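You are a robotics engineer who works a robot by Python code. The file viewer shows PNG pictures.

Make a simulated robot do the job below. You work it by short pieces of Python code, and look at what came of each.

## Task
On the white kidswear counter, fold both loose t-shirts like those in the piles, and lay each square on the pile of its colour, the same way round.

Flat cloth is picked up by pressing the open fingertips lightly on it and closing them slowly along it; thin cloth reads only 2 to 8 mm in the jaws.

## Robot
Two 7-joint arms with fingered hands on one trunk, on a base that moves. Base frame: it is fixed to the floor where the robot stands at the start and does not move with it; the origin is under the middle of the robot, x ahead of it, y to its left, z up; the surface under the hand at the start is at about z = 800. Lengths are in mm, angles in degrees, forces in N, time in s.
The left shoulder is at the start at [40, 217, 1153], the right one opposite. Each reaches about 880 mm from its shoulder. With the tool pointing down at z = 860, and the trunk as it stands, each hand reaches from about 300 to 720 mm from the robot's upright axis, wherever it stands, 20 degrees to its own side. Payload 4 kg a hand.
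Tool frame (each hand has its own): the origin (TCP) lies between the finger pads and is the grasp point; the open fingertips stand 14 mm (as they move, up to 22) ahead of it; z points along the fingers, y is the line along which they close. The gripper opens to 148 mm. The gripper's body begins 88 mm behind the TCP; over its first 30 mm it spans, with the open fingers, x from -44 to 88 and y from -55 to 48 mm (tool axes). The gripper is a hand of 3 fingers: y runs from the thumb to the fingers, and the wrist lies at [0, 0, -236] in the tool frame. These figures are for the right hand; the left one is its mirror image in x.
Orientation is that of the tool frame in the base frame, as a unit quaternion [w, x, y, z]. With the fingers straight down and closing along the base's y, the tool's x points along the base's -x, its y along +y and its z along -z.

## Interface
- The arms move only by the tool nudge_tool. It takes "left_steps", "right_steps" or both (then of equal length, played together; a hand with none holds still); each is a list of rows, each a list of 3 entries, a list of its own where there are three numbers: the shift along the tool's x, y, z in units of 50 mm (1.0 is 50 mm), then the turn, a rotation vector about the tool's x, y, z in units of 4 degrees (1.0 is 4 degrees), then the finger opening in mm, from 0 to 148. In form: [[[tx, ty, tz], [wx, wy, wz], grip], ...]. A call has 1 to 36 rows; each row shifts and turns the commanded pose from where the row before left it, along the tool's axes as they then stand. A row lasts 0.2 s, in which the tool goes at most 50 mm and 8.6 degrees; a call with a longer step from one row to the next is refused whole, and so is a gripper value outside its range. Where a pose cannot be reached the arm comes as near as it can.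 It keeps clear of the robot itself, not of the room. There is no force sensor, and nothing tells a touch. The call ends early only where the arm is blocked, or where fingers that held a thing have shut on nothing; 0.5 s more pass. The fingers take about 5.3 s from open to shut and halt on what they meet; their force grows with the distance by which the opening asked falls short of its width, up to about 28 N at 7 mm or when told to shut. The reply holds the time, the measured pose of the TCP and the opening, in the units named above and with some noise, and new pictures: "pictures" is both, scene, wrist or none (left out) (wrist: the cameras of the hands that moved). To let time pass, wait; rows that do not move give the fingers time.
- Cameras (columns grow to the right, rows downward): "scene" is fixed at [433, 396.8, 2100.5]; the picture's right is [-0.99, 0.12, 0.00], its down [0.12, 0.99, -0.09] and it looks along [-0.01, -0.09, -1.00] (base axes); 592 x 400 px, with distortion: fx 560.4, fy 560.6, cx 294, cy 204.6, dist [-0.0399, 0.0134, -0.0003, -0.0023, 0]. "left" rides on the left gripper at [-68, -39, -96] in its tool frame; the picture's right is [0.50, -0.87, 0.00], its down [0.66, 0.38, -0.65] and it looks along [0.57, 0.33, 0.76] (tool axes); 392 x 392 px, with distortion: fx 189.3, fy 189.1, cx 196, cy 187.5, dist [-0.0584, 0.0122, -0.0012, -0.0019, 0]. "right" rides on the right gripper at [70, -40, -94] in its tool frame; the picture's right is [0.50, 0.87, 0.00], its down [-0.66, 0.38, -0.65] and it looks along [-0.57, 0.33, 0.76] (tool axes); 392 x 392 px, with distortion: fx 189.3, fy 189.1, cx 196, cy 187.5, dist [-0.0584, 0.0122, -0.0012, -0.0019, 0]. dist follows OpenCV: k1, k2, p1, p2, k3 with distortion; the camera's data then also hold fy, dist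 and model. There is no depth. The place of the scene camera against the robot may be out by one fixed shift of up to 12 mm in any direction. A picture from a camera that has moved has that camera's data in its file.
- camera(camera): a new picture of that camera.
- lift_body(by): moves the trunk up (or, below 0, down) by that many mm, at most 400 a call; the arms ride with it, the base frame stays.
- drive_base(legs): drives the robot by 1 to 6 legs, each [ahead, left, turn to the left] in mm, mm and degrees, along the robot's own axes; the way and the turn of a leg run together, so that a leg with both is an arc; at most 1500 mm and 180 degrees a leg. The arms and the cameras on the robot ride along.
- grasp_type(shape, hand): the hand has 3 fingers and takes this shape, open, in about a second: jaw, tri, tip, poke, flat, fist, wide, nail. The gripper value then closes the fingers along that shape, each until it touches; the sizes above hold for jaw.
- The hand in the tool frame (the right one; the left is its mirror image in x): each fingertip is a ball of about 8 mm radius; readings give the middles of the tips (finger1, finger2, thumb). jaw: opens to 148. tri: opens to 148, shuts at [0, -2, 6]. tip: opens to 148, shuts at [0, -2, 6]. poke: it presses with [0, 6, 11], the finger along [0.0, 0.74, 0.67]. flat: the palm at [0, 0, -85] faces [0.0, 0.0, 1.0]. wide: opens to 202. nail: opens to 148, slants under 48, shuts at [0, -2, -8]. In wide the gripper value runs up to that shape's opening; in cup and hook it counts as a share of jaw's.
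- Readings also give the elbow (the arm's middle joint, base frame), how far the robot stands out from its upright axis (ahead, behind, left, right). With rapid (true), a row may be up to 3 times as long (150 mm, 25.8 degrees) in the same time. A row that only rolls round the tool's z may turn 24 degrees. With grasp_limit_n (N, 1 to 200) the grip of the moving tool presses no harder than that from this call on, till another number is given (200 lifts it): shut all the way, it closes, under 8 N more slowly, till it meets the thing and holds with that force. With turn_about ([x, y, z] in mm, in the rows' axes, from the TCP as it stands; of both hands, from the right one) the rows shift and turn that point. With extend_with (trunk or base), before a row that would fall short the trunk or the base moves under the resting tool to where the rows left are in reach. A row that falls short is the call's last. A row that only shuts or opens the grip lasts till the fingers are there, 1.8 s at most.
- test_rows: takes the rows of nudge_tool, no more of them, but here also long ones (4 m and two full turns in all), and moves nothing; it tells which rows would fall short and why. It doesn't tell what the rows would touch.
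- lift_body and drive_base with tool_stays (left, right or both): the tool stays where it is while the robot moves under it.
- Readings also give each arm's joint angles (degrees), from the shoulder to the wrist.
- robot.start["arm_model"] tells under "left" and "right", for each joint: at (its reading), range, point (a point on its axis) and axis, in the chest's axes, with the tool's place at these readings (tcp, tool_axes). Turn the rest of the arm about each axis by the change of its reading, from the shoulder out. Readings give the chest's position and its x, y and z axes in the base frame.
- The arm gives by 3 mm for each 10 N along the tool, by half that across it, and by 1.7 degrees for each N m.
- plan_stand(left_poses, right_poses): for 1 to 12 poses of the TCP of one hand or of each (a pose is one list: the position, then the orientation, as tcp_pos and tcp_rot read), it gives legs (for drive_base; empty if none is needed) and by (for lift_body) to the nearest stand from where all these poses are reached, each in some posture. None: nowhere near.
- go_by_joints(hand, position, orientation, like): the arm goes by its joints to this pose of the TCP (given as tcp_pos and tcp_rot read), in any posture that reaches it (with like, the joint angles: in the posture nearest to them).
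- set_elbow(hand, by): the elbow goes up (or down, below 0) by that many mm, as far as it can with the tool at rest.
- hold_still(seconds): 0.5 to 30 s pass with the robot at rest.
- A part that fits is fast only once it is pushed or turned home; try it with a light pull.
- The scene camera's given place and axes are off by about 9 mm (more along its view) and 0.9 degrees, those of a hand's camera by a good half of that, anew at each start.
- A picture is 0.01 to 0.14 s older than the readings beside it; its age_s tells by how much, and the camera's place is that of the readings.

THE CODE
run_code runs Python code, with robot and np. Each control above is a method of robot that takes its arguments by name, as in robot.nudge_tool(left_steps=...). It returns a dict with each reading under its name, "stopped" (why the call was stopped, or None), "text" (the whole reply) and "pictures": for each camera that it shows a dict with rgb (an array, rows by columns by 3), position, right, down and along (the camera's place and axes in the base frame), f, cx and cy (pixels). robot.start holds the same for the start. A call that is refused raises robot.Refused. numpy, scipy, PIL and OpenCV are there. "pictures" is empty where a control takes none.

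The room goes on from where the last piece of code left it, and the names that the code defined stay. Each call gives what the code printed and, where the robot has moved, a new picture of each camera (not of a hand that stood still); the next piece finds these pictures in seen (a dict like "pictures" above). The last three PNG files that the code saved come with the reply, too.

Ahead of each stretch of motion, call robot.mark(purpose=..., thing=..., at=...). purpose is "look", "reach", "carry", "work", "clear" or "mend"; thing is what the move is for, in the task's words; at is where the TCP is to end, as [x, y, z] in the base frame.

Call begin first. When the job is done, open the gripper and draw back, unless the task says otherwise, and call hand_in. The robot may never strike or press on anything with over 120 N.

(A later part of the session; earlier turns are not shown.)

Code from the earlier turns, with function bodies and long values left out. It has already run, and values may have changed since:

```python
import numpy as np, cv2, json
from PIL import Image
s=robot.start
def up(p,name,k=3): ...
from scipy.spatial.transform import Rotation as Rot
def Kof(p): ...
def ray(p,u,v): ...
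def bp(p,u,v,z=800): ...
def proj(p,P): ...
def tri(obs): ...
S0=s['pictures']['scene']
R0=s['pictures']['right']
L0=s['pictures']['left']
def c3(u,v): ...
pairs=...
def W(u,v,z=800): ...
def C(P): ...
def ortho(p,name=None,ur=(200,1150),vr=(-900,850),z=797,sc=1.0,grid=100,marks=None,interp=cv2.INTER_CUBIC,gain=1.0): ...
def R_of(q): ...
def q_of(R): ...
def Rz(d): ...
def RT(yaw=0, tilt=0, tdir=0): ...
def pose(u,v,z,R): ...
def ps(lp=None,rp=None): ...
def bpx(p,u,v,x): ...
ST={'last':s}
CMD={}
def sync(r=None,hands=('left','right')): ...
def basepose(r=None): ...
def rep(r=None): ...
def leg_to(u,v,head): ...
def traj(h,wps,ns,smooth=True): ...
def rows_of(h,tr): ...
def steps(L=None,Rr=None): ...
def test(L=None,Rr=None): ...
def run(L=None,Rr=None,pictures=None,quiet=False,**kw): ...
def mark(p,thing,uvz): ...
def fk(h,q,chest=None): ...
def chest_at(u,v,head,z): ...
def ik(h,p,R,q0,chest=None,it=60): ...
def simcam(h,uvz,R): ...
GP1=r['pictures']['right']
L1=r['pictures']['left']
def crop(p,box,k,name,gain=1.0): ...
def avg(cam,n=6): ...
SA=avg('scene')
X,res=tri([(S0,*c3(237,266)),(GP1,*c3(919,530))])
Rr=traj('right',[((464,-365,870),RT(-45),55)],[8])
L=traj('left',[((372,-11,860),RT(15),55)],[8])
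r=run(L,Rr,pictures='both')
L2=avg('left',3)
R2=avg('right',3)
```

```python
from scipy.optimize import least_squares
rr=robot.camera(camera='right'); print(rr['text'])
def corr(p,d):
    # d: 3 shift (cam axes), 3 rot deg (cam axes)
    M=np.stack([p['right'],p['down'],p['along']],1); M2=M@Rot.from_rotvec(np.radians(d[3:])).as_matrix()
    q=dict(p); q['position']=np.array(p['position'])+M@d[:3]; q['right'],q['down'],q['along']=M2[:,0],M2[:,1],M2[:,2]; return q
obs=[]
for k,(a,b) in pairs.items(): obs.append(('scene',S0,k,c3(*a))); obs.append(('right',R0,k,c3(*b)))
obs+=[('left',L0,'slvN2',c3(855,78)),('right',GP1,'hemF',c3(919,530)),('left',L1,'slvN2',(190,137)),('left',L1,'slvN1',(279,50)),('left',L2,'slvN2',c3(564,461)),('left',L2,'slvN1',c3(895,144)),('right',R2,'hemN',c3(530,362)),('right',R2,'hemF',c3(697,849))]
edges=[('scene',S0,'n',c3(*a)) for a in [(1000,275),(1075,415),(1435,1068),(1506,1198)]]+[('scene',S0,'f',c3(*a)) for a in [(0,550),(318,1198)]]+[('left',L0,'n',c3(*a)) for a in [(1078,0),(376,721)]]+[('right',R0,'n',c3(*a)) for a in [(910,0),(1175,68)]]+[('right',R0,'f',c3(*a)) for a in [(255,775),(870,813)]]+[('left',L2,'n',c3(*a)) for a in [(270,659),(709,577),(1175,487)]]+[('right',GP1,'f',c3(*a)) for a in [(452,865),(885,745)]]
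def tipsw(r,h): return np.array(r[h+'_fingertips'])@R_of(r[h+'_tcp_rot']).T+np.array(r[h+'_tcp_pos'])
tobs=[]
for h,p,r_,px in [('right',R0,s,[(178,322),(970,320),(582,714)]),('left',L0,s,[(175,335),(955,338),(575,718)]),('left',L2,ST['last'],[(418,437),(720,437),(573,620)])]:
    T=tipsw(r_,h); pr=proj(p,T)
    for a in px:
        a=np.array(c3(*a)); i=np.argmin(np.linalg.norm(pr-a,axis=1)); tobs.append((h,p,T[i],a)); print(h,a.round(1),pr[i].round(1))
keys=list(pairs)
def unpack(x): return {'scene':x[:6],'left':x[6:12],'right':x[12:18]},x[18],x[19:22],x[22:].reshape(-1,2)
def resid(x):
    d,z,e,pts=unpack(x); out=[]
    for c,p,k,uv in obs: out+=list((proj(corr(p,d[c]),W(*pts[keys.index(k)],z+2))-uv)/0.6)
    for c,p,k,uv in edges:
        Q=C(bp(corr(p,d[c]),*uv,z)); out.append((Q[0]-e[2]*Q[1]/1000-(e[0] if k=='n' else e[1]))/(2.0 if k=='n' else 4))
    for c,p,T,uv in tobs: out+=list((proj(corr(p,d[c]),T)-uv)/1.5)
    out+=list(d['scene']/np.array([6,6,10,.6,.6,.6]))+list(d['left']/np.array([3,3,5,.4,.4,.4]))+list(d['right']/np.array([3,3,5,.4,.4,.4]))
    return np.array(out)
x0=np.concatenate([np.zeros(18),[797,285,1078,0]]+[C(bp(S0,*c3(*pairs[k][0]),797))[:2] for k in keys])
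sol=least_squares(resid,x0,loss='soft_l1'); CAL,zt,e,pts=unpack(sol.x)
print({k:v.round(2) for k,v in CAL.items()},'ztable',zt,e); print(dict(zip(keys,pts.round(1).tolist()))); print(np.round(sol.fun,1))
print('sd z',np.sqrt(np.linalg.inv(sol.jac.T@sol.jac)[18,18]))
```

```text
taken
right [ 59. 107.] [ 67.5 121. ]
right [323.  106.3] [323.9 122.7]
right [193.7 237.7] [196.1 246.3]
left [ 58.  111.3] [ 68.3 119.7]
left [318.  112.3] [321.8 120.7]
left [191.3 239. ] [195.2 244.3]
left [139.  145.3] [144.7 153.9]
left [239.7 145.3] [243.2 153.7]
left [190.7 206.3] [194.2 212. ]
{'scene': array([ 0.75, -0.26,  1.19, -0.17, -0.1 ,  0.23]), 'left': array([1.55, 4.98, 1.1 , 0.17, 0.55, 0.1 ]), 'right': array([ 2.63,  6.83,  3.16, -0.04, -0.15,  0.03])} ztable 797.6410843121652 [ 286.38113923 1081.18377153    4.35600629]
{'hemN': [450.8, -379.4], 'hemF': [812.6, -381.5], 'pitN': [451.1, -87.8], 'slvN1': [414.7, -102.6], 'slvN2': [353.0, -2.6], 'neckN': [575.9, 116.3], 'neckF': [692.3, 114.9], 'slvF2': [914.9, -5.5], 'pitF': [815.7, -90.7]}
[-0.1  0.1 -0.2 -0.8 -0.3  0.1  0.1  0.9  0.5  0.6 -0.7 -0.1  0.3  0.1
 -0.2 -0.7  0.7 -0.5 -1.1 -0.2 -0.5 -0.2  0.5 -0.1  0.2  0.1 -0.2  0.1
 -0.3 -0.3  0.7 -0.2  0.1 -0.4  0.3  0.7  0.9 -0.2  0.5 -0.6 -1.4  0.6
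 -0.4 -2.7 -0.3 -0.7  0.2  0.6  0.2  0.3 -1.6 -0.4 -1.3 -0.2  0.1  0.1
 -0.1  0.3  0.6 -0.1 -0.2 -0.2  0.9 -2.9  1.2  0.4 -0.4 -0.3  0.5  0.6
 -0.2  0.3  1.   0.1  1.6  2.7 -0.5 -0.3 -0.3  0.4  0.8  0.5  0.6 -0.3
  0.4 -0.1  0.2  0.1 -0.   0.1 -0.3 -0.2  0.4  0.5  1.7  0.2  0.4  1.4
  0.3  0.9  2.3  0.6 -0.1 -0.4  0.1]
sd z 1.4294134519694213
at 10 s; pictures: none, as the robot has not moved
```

```python
CAL_A=CAL; tob=tobs; tobs=[]
sol=least_squares(resid,x0,loss='soft_l1'); CAL_B,zt,e,pts=unpack(sol.x)
print({k:v.round(2) for k,v in CAL_B.items()},'ztable',zt,e); print(dict(zip(keys,pts.round(1).tolist()))); print(np.round(sol.fun,1))
print('sd z',np.sqrt(np.linalg.inv(sol.jac.T@sol.jac)[18,18]))
print(ST['last']['text']); print(rr.keys())
```

```text
{'scene': array([-0.53, -0.55,  3.55, -0.21, -0.12,  0.45]), 'left': array([2.25, 0.89, 1.61, 0.04, 0.14, 0.22]), 'right': array([ 0.34,  2.47,  7.01, -0.16, -0.16,  0.26])} ztable 792.1126179661853 [ 286.83462139 1084.2253499     8.50595881]
{'hemN': [449.9, -381.2], 'hemF': [813.0, -384.1], 'pitN': [451.8, -89.2], 'slvN1': [415.9, -103.9], 'slvN2': [354.0, -2.6], 'neckN': [577.8, 115.2], 'neckF': [694.5, 113.4], 'slvF2': [917.3, -8.2], 'pitF': [817.4, -93.3]}
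[ 0.2 -0.1 -0.6 -1.1 -0.   0.3  0.3  1.1  0.4  0.4 -0.5  0.  -0.2  0.1
 -0.2 -0.   0.8 -0.2 -0.   0.2 -0.5 -0.2  0.6 -0.1  0.1  0.1 -0.2 -0.
 -0.4 -0.2  0.7 -0.3  0.  -0.4  0.4  0.7  0.3  0.   0.  -0.3 -0.6  0.6
  0.1 -2.3  0.4 -1.  -0.1  1.3  0.5  0.5 -1.2 -0.7 -1.1 -0.   0.1  0.1
 -0.2  0.2  0.6 -0.1 -0.  -0.1  0.6 -2.3  0.7  0.2 -0.5 -0.2  0.8 -0.1
 -0.1  0.4 -0.4 -0.2  0.7  0.8  0.3  0.3  0.1  0.4  0.5  0.1  0.8  1.4
 -0.4 -0.4  0.7]
sd z 3.543224164994228
time_s: 9.7
left_tcp_pos: [349.3, 124.9, 861.6]
left_tcp_rot: [-0.001, -0.312, 0.95, -0.001]
left_opening: 54.3
left_shape: jaw
left_fingertips: [[-31.1, 17.8, 6.5], [30.7, 18.2, 6.0], [-0.7, -35.7, 5.8]]
left_joint angles: [90.2, 51.5, -83.5, 138.1, -123.5, 115.6, -26.3]
left_elbow: [205.0, 364.0, 1076.0]
right_tcp_pos: [563.9, -172.3, 870.9]
right_tcp_rot: [0.001, 0.204, 0.979, -0.001]
right_opening: 49.5
right_shape: jaw
right_fingertips: [[22.5, 11.9, 2.9], [-22.1, 12.4, 3.4], [0.0, -31.3, 3.9]]
right_joint angles: [89.0, 36.7, -81.3, 116.4, -128.7, 120.8, 173.1]
right_elbow: [582.0, -449.9, 1071.0]
left joints allow a turn about the tool's z of: [150.0, -230.0]
right joints allow a turn about the tool's z of: [20.0, -350.0]
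trunk travel left (down, up): [-243.0, 262.0]
robot x, y, heading: [106.6, -189.9, 20.7]
stands out: [500.0, 280.0, 550.0, 480.0]
chest position: [111.0, -189.9, 1070.9]
chest axes: [[0.9334, 0.3588, -0.0043], [-0.3588, 0.9334, -0.0005], [0.0039, 0.002, 1.0]]
dict_keys(['stopped', 'text', 'taken', 'pictures'])
at 10 s; pictures: none, as the robot has not moved
```

```python
CAL={k:(CAL_A[k]+CAL_B[k])/2 for k in CAL_A}
def cam(r,n): return corr((r['pictures'] if 'pictures' in r else r)[n],CAL[n])
def avgc(n,k=4): return corr(avg(n,k),CAL[n])
L=traj('left',[((380,-9,812),RT(15),55),((330,-12,850),RT(15,10,180),55),((255,-12,900),RT(15,25,180),55),((370,-12,950),RT(15,25,180),55),((520,-12,825),RT(15,35,180),55)],[3,4,4,5,6])
Rr=traj('right',[((470,-362,812),RT(-45),55),((400,-352,830),RT(-45),55),((315,-352,845),RT(-45,20,180),55),((370,-352,870),RT(-45,25,180),55),((435,-352,825),RT(-45,35,180),55)],[3,4,4,5,6])
_=test(L,Rr)
L=traj('left',[((380,-9,822),RT(15),55),((380,-9,812),RT(15),55)],[3,2])
Rr=traj('right',[((470,-362,822),RT(-45),55),((470,-362,812),RT(-45),55)],[3,2])
r=run(L,Rr,pictures='wrist'); print(r['left_fingertips'],r['right_fingertips'])
```

```text
left_steps 22 max step 43.9 max turn 3.8
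right_steps 22 max step 28.5 max turn 5.0
every row is in reach
left fingertips at the last pose, as now bent (base frame): [[495.0, 207.0, 807.0], [455.0, 174.0, 841.0], [504.0, 146.0, 816.0]]
right fingertips at the last pose, as now bent (base frame): [[517.0, -151.0, 827.0], [552.0, -171.0, 809.0], [522.0, -198.0, 835.0]]
t 11.0 stopped None base [  30.  -215.7   -0.7] chest z 1075.3
  left uvz [378.9  -9.4 815.8] err [-1.1 -0.4  3.8] ang 0.2 open 54.9 tipz [801.7 801.8 802.1] q [84, 52, -88, 136, -130, 111, -26] elb [ 321.  265. 1051.]
  right uvz [ 468.3 -363.4  816.2] err [-1.7 -1.4  4.2] ang 0.2 open 55.2 tipz [801.8 802.5 802. ] q [80, 36, -81, 115, -136, 118, 173] elb [ 376. -627. 1029.]
[[-29.1, 18.0, 6.0], [30.7, 18.2, 6.0], [-0.7, -35.7, 5.8]] [[30.8, 17.6, 6.4], [-30.6, 17.1, 5.8], [0.5, -34.2, 6.1]]
at 11 s; pictures: scene, right, left
```

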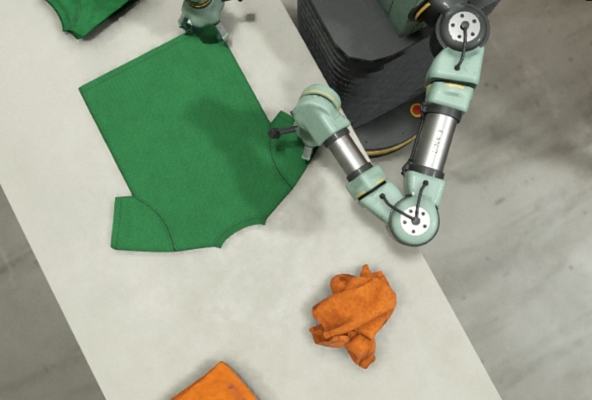

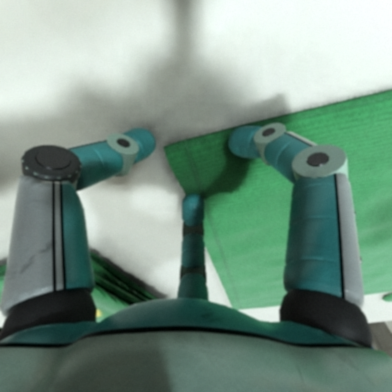

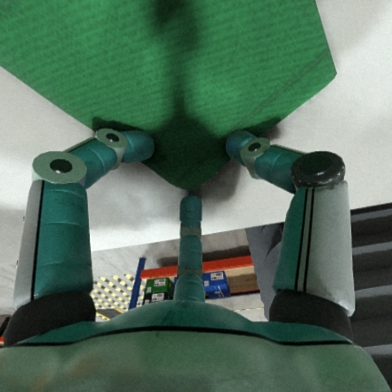

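```python
def hold(h,g,n=1): return [(CMD[h][0],CMD[h][1],float(g))]*n
r=run(hold('left',0,2),hold('right',0,2),pictures='wrist'); print(r['left_fingertips'],r['right_fingertips'])
def duo(r,name='a.png',box=(96,90,296,250),k=4):
    ims=[Image.fromarray(r['pictures'][h]['rgb'].astype(np.uint8)).crop(box).resize(((box[2]-box[0])*k,(box[3]-box[1])*k),Image.LANCZOS) for h in ('left','right') if h in r['pictures']]
    Image.fromarray(np.hstack([np.array(i) for i in ims])).save(name)
duo(r)
```

```text
t 13.9 stopped None base [  30.  -215.7   -0.7] chest z 1075.1
  left uvz [378.6 -10.2 816.1] err [-1.4 -1.2  4.1] ang 0.2 open 2.6 tipz [801.4 801.6 802.6] q [84, 52, -88, 136, -130, 111, -26] elb [ 322.  265. 1051.]
  right uvz [ 468.3 -363.4  815.9] err [-1.7 -1.4  3.9] ang 0.2 open 0.0 tipz [802.6 802.4 800.9] q [80, 36, -81, 115, -136, 118, 173] elb [ 376. -627. 1028.]
[[-10.8, 2.7, 6.7], [6.3, 3.1, 6.5], [0.2, -10.9, 5.5]] [[7.7, 7.6, 5.3], [-9.6, 7.4, 5.5], [0.1, -4.0, 7.0]]
at 14 s; pictures: scene, right, left, a.png
```

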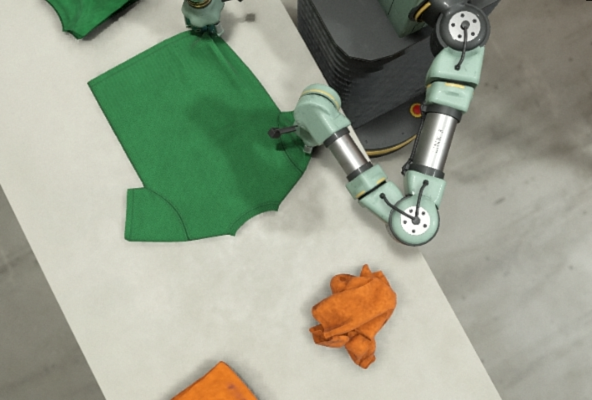

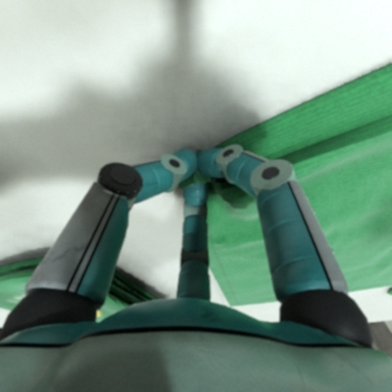

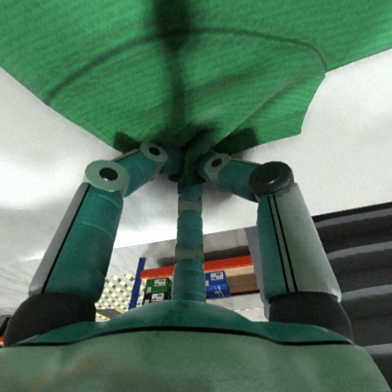

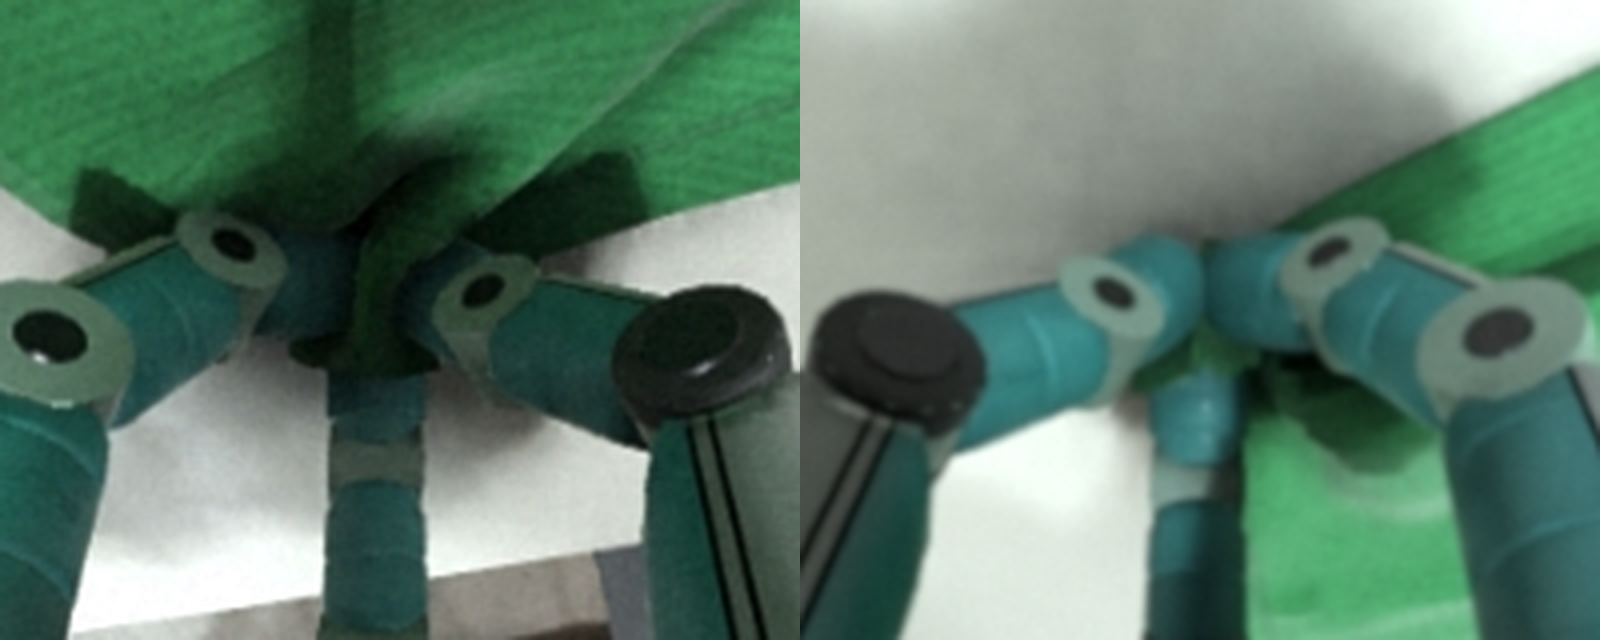

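```python
SA=avgc('scene')
def tcps(): return [C(ST['last'][h+'_tcp_pos']) for h in ('left','right')]
_=ortho(SA,'a.png',ur=(250,950),vr=(-500,250),z=802,sc=1.6,grid=50,marks=tcps())
```

```text
at 18 s; pictures: a.png
```

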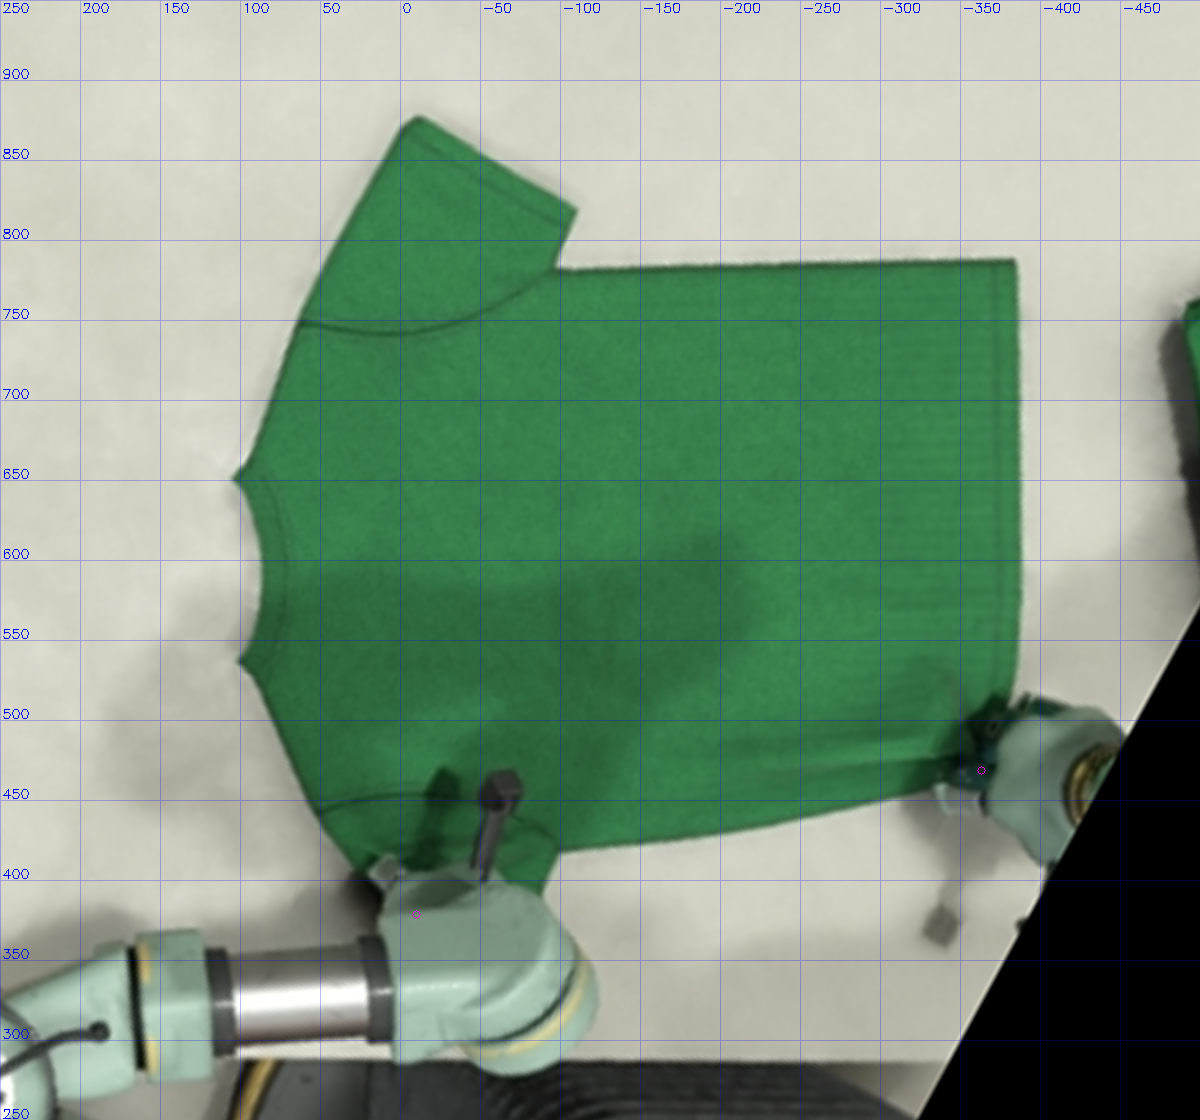

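```python
mark('work','green t-shirt, near side fold',(495,-12,828))
L=traj('left',[((365,-11,828),RT(15,3,180),0),((252,-11,838),RT(15,25,180),0)],[2,7])
Rr=traj('right',[((456,-359,826),RT(-45,2,180),0),((340,-357,830),RT(-40,18,180),0)],[2,7])
_=test(L,Rr)
r=run(L,Rr,pictures='both')
SA=avgc('scene',3)
_=ortho(SA,'a.png',ur=(150,850),vr=(-500,250),z=802,sc=1.6,grid=50,marks=tcps())
```

```text
left_steps 9 max step 21.9 max turn 3.1
right_steps 9 max step 22.9 max turn 2.4
every row is in reach
left fingertips at the last pose, as now bent (base frame): [[242.0, 88.0, 831.0], [229.0, 80.0, 835.0], [242.0, 70.0, 833.0]]
right fingertips at the last pose, as now bent (base frame): [[440.0, -202.0, 827.0], [455.0, -206.0, 822.0], [442.0, -215.0, 826.0]]
t 20.5 stopped None base [  30.  -215.7   -0.7] chest z 1072.8
  left uvz [250.9 -11.3 839.6] err [-1.1 -0.3  1.6] ang 0.2 open 2.5 tipz [823.1 827.5 824.8] q [80, 52, -82, 142, -108, 116, -21] elb [ 320.  265. 1034.]
  right uvz [ 338.1 -358.8  831.4] err [-1.9 -1.8  1.4] ang 0.1 open 0.0 tipz [818.7 814.4 816.9] q [72, 36, -70, 128, -128, 134, 173] elb [ 367. -626.  984.]
at 20 s; pictures: scene, right, left, a.png
```

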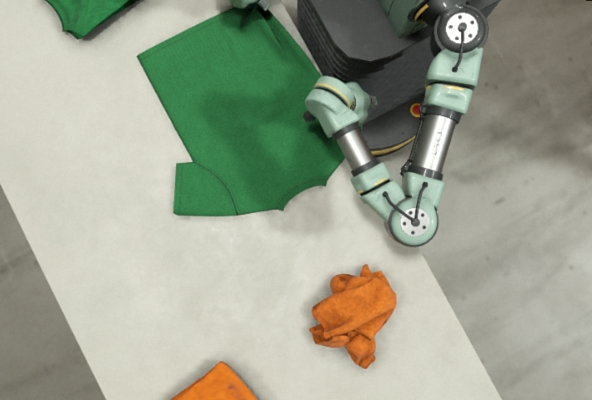

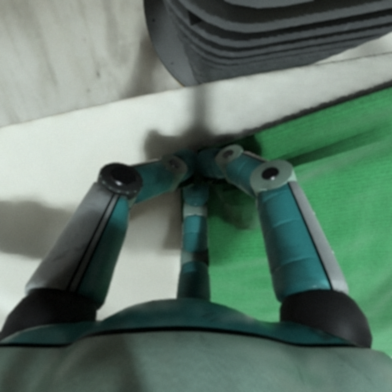

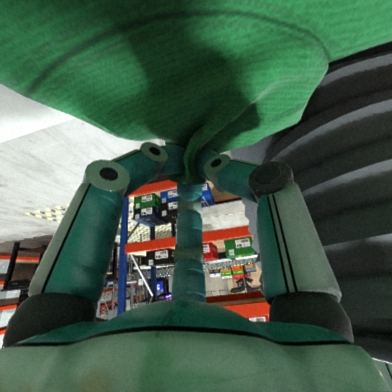

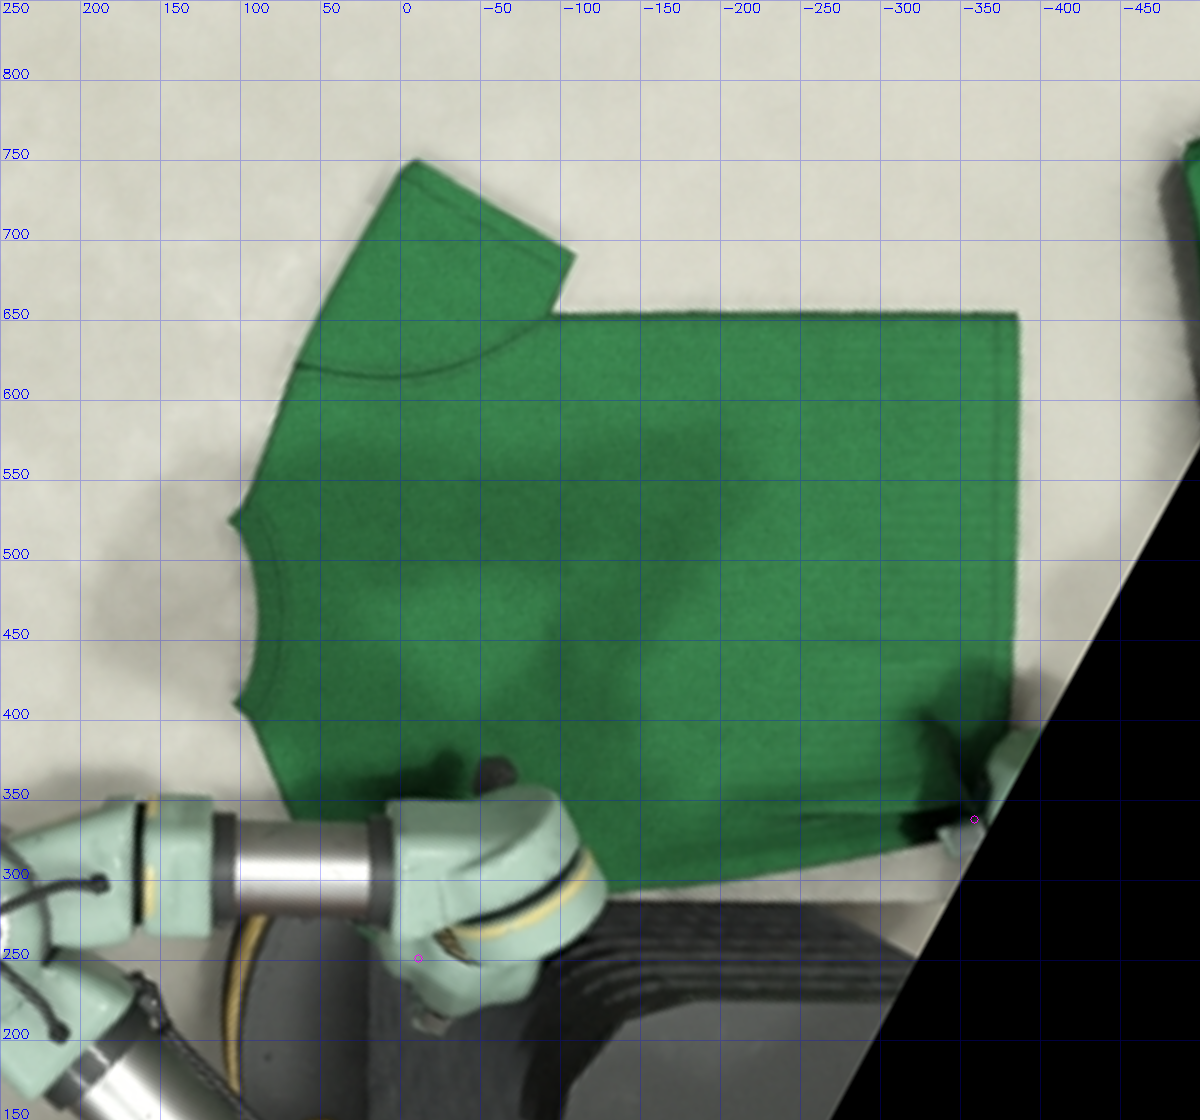

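```python
L=traj('left',[((292,-11,893),RT(15,28,180),0),((376,-11,926),RT(15,32,180),0),((462,-11,892),RT(15,38,180),0),((497,-11,836),RT(15,40,180),0)],[3,3,3,3])
Rr=traj('right',[((350,-357,842),RT(-40,24,180),0),((380,-357,852),RT(-40,32,180),0),((410,-357,843),RT(-40,38,180),0),((424,-357,829),RT(-40,40,180),0)],[3,3,3,3])
_=test(L,Rr)
r=run(L,Rr,pictures='both')
SA=avgc('scene',3)
_=ortho(SA,'a.png',ur=(150,850),vr=(-500,250),z=802,sc=1.6,grid=50,marks=tcps())
duo(r,'b.png',(0,0,392,330),2)
```

```text
left_steps 12 max step 34.1 max turn 2.0
right_steps 12 max step 11.8 max turn 2.7
every row is in reach
left fingertips at the last pose, as now bent (base frame): [[468.0, 177.0, 827.0], [457.0, 169.0, 836.0], [468.0, 160.0, 831.0]]
right fingertips at the last pose, as now bent (base frame): [[517.0, -171.0, 827.0], [529.0, -177.0, 818.0], [519.0, -184.0, 826.0]]
t 23.6 stopped None base [  30.  -215.7   -0.7] chest z 1072.8
  left uvz [496.2 -11.3 837.2] err [-0.8 -0.3  1.2] ang 0.2 open 2.3 tipz [819.3 827.3 822.6] q [94, 26, -109, 66, -107, 137, -88] elb [ 412.  132. 1085.]
  right uvz [ 422.5 -358.1  830.5] err [-1.5 -1.1  1.5] ang 0.3 open 0.0 tipz [819.  810.5 820. ] q [80, 28, -85, 88, -118, 141, 141] elb [ 400. -581. 1019.]
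at 24 s; pictures: scene, right, left, a.png, b.png
```

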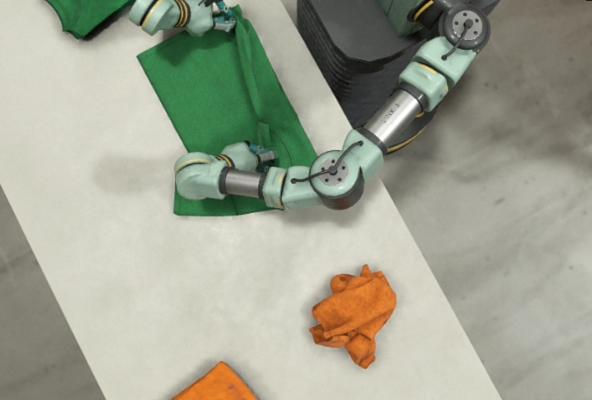

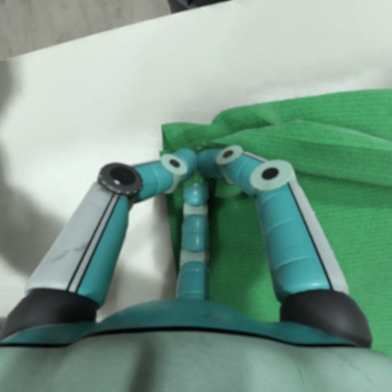

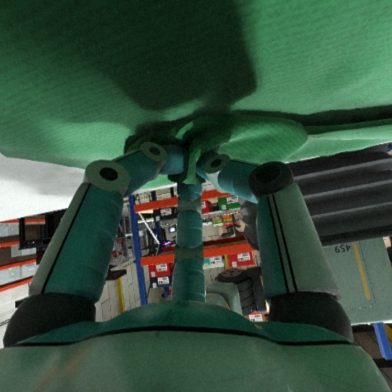

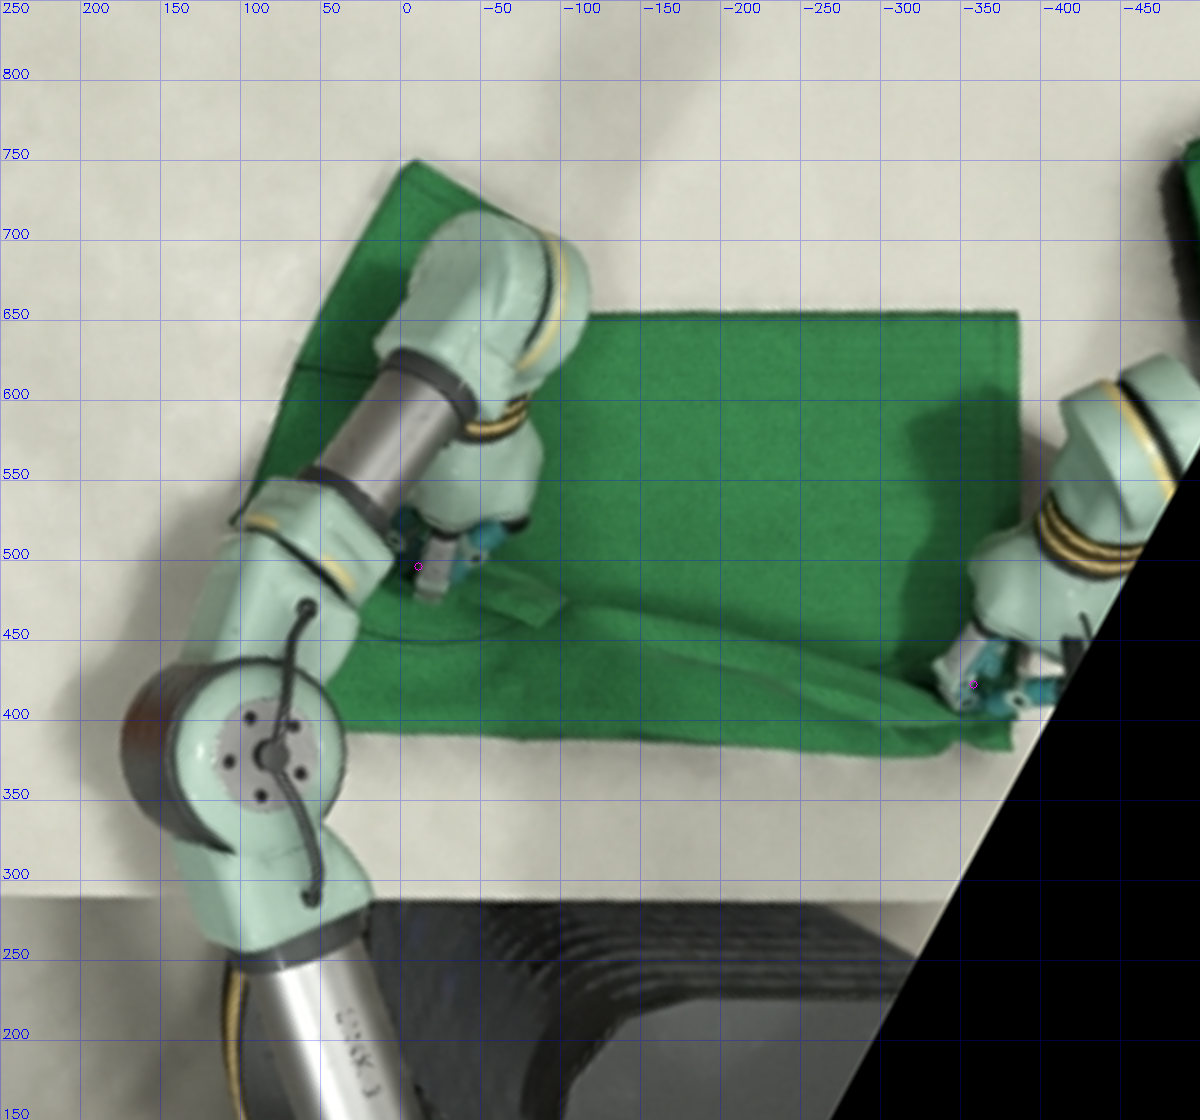

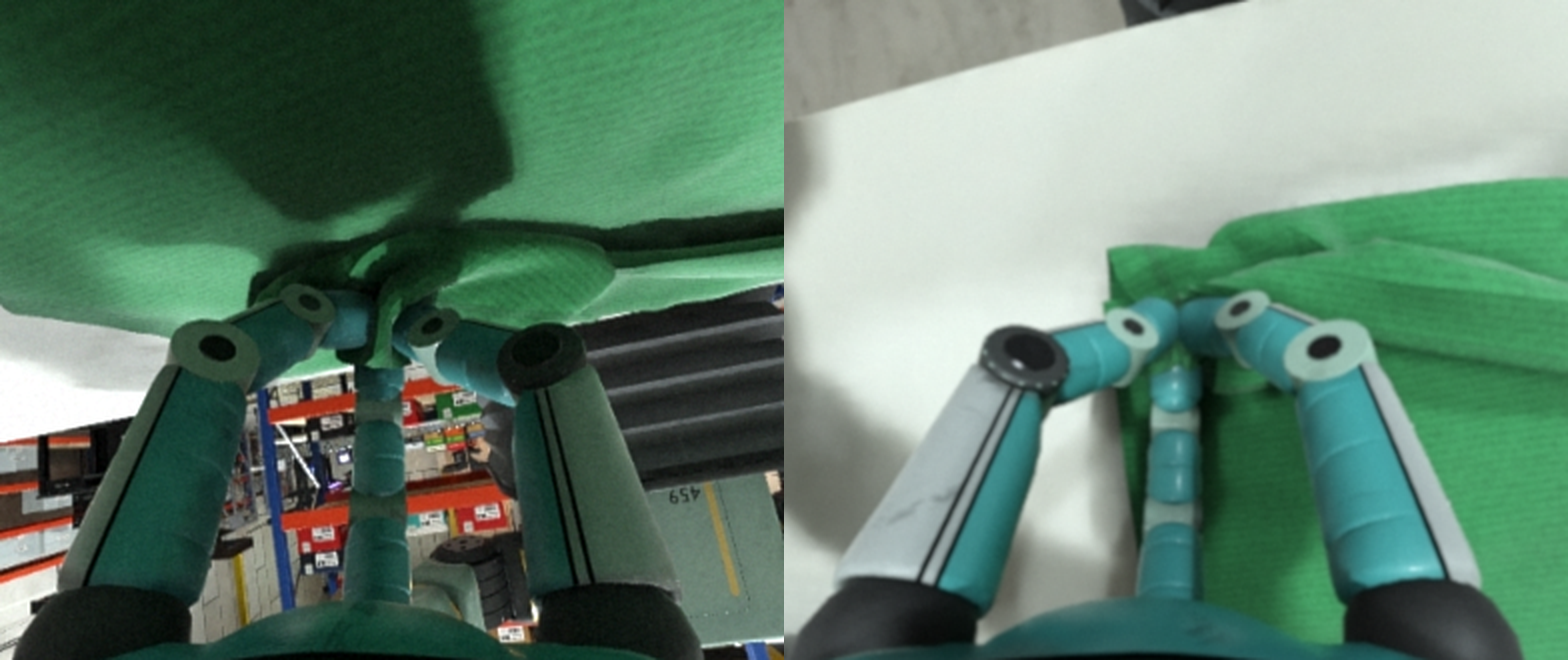

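```python
L=traj('left',[((464,-13,826),RT(15,38,180),0)],[4])
Rr=traj('right',[((420,-357,825),RT(-40,38,180),0)],[4])
r=run(L,Rr,pictures='both')
SA=avgc('scene',3)
_=ortho(SA,'a.png',ur=(250,800),vr=(-450,200),z=805,sc=2.2,grid=50,marks=tcps(),gain=1.2)
```

```text
t 25.0 stopped None base [  30.  -215.7   -0.7] chest z 1072.8
  left uvz [463.4 -13.6 827.8] err [-0.6 -0.6  1.8] ang 0.4 open 2.3 tipz [810.  817.6 813.2] q [91, 32, -103, 79, -107, 131, -75] elb [ 398.  165. 1073.]
  right uvz [ 418.5 -357.8  826.3] err [-1.5 -0.8  1.3] ang 0.3 open 0.0 tipz [814.7 806.5 815.7] q [79, 29, -84, 90, -119, 139, 143] elb [ 397. -585. 1014.]
at 25 s; pictures: scene, right, left, a.png
```

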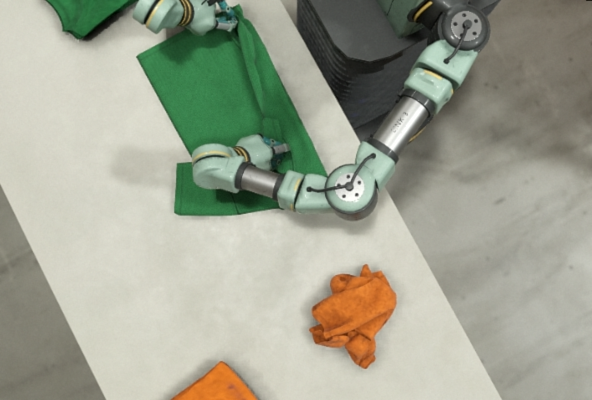

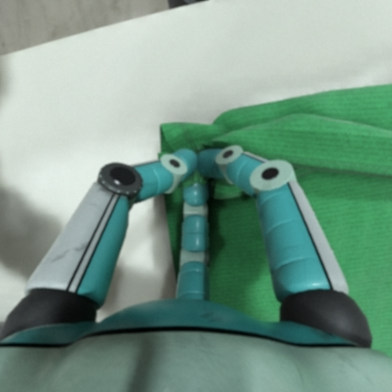

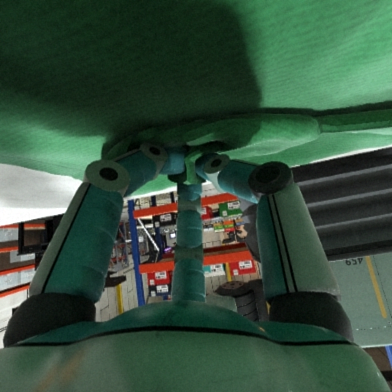

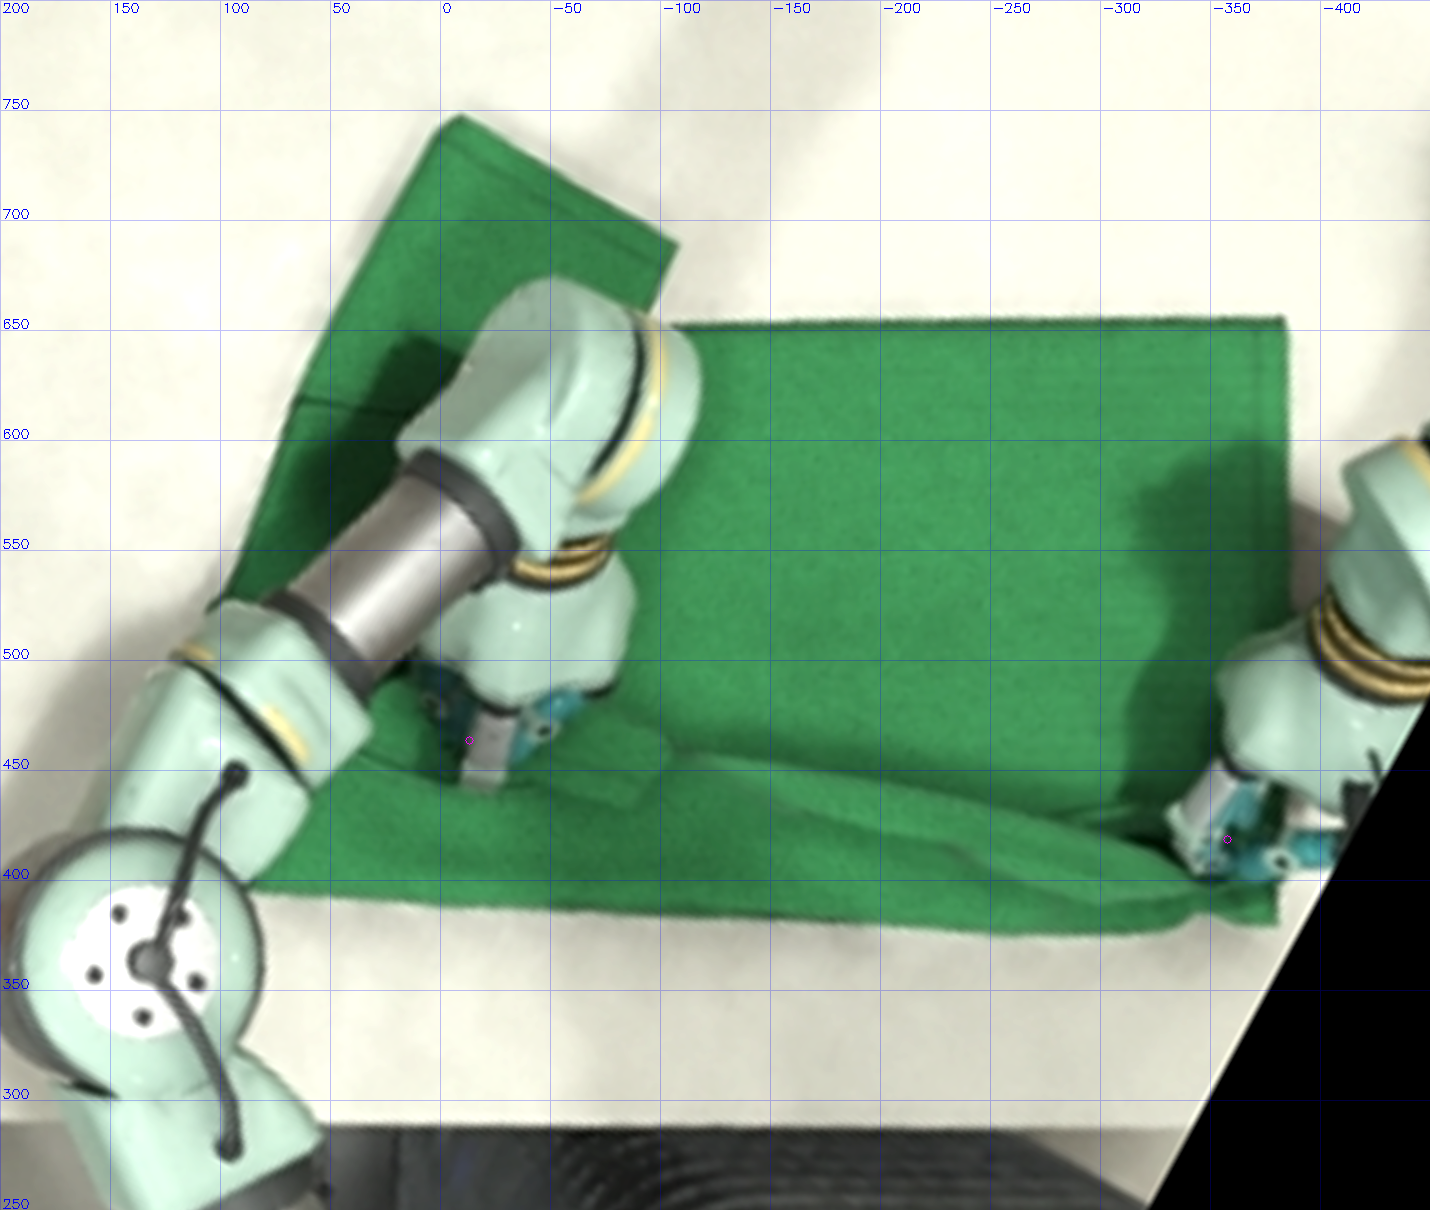

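```python
mark('mend','green t-shirt, near side fold',(462,-12,830))
L=traj('left',[((435,-11,880),RT(15,34,180),0),((370,-11,905),RT(15,30,180),0),((310,-11,878),RT(15,28,180),0)],[3,3,3])
Rr=traj('right',[((408,-358,842),RT(-40,34,180),0),((385,-358,850),RT(-40,30,180),0),((360,-358,842),RT(-40,28,180),0)],[3,3,3])
r=run(L,Rr,pictures='both')
SA=avgc('scene',2)
_=ortho(SA,'a.png',ur=(250,800),vr=(-450,200),z=805,sc=2.0,grid=50,marks=tcps(),gain=1.2)
```

```text
t 27.3 stopped None base [  30.  -215.7   -0.7] chest z 1072.8
  left uvz [308.8 -11.7 879.7] err [-1.2 -0.7  1.7] ang 0.2 open 2.3 tipz [862.9 868.  864.9] q [87, 49, -83, 128, -104, 124, -35] elb [ 334.  254. 1065.]
  right uvz [ 358.6 -359.2  843.7] err [-1.4 -1.2  1.7] ang 0.4 open 0.0 tipz [831.5 825.1 832.1] q [75, 34, -73, 114, -121, 136, 163] elb [ 376. -619.  998.]
at 28 s; pictures: scene, right, left, a.png
```

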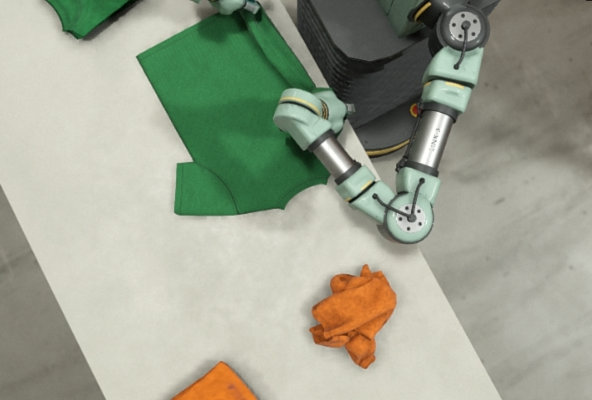

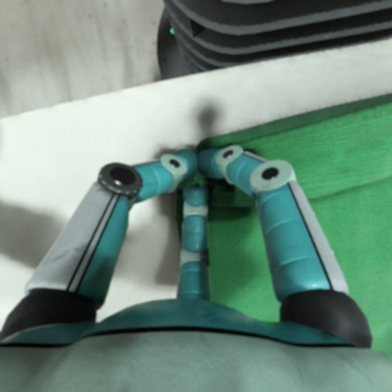

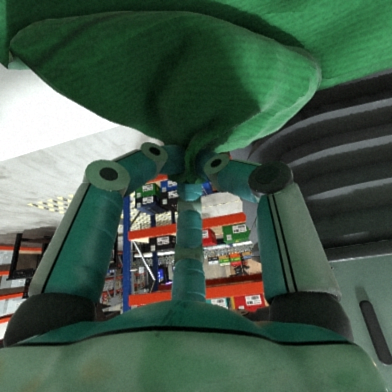

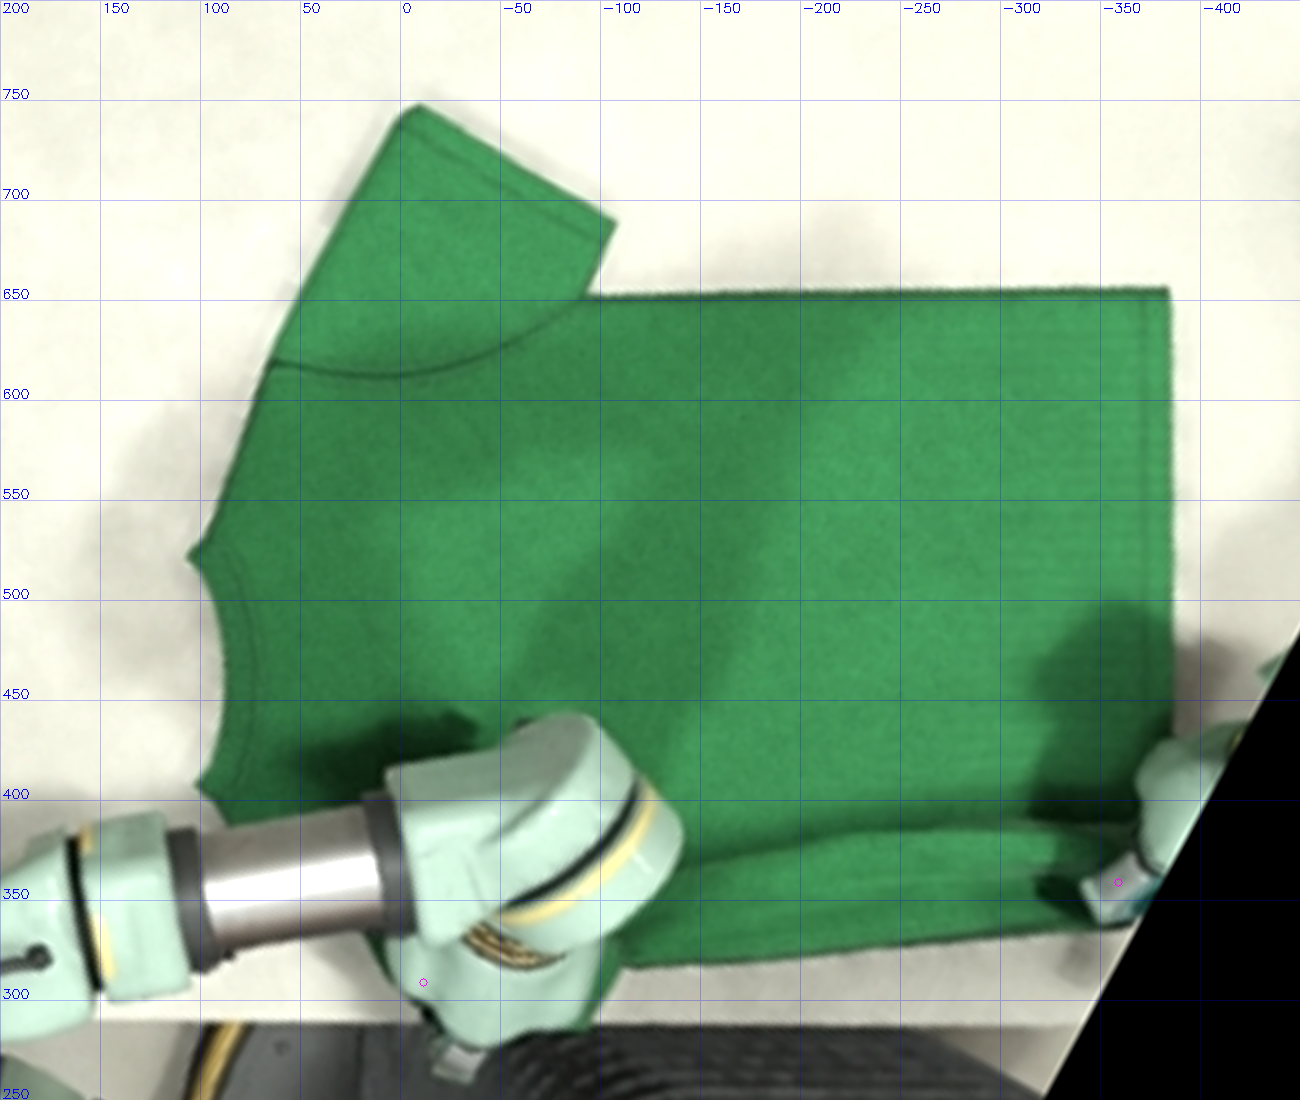

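```python
mark('work','green t-shirt, near side fold',(450,-12,828))
L=traj('left',[((368,-11,885),RT(15,32,180),0),((422,-11,866),RT(15,38,180),0),((450,-11,830),RT(15,40,180),0)],[3,3,3])
Rr=traj('right',[((385,-358,846),RT(-40,34,180),0),((410,-358,840),RT(-40,40,180),0),((424,-358,826),RT(-40,42,180),0)],[3,3,3])
r=run(L,Rr,pictures='both')
SA=avgc('scene',2)
_=ortho(SA,'a.png',ur=(250,800),vr=(-450,200),z=805,sc=2.0,grid=50,marks=tcps(),gain=1.2)
```

```text
t 29.9 stopped None base [  30.  -215.7   -0.7] chest z 1072.8
  left uvz [448.3 -11.5 831.4] err [-1.7 -0.5  1.4] ang 0.1 open 2.3 tipz [814.3 821.5 816.8] q [91, 34, -102, 82, -107, 132, -74] elb [ 392.  174. 1071.]
  right uvz [ 422.4 -359.5  827.7] err [-1.6 -1.5  1.7] ang 0.3 open 0.0 tipz [816.4 807.5 817.4] q [81, 27, -87, 85, -117, 141, 139] elb [ 401. -577. 1020.]
at 30 s; pictures: scene, right, left, a.png
```

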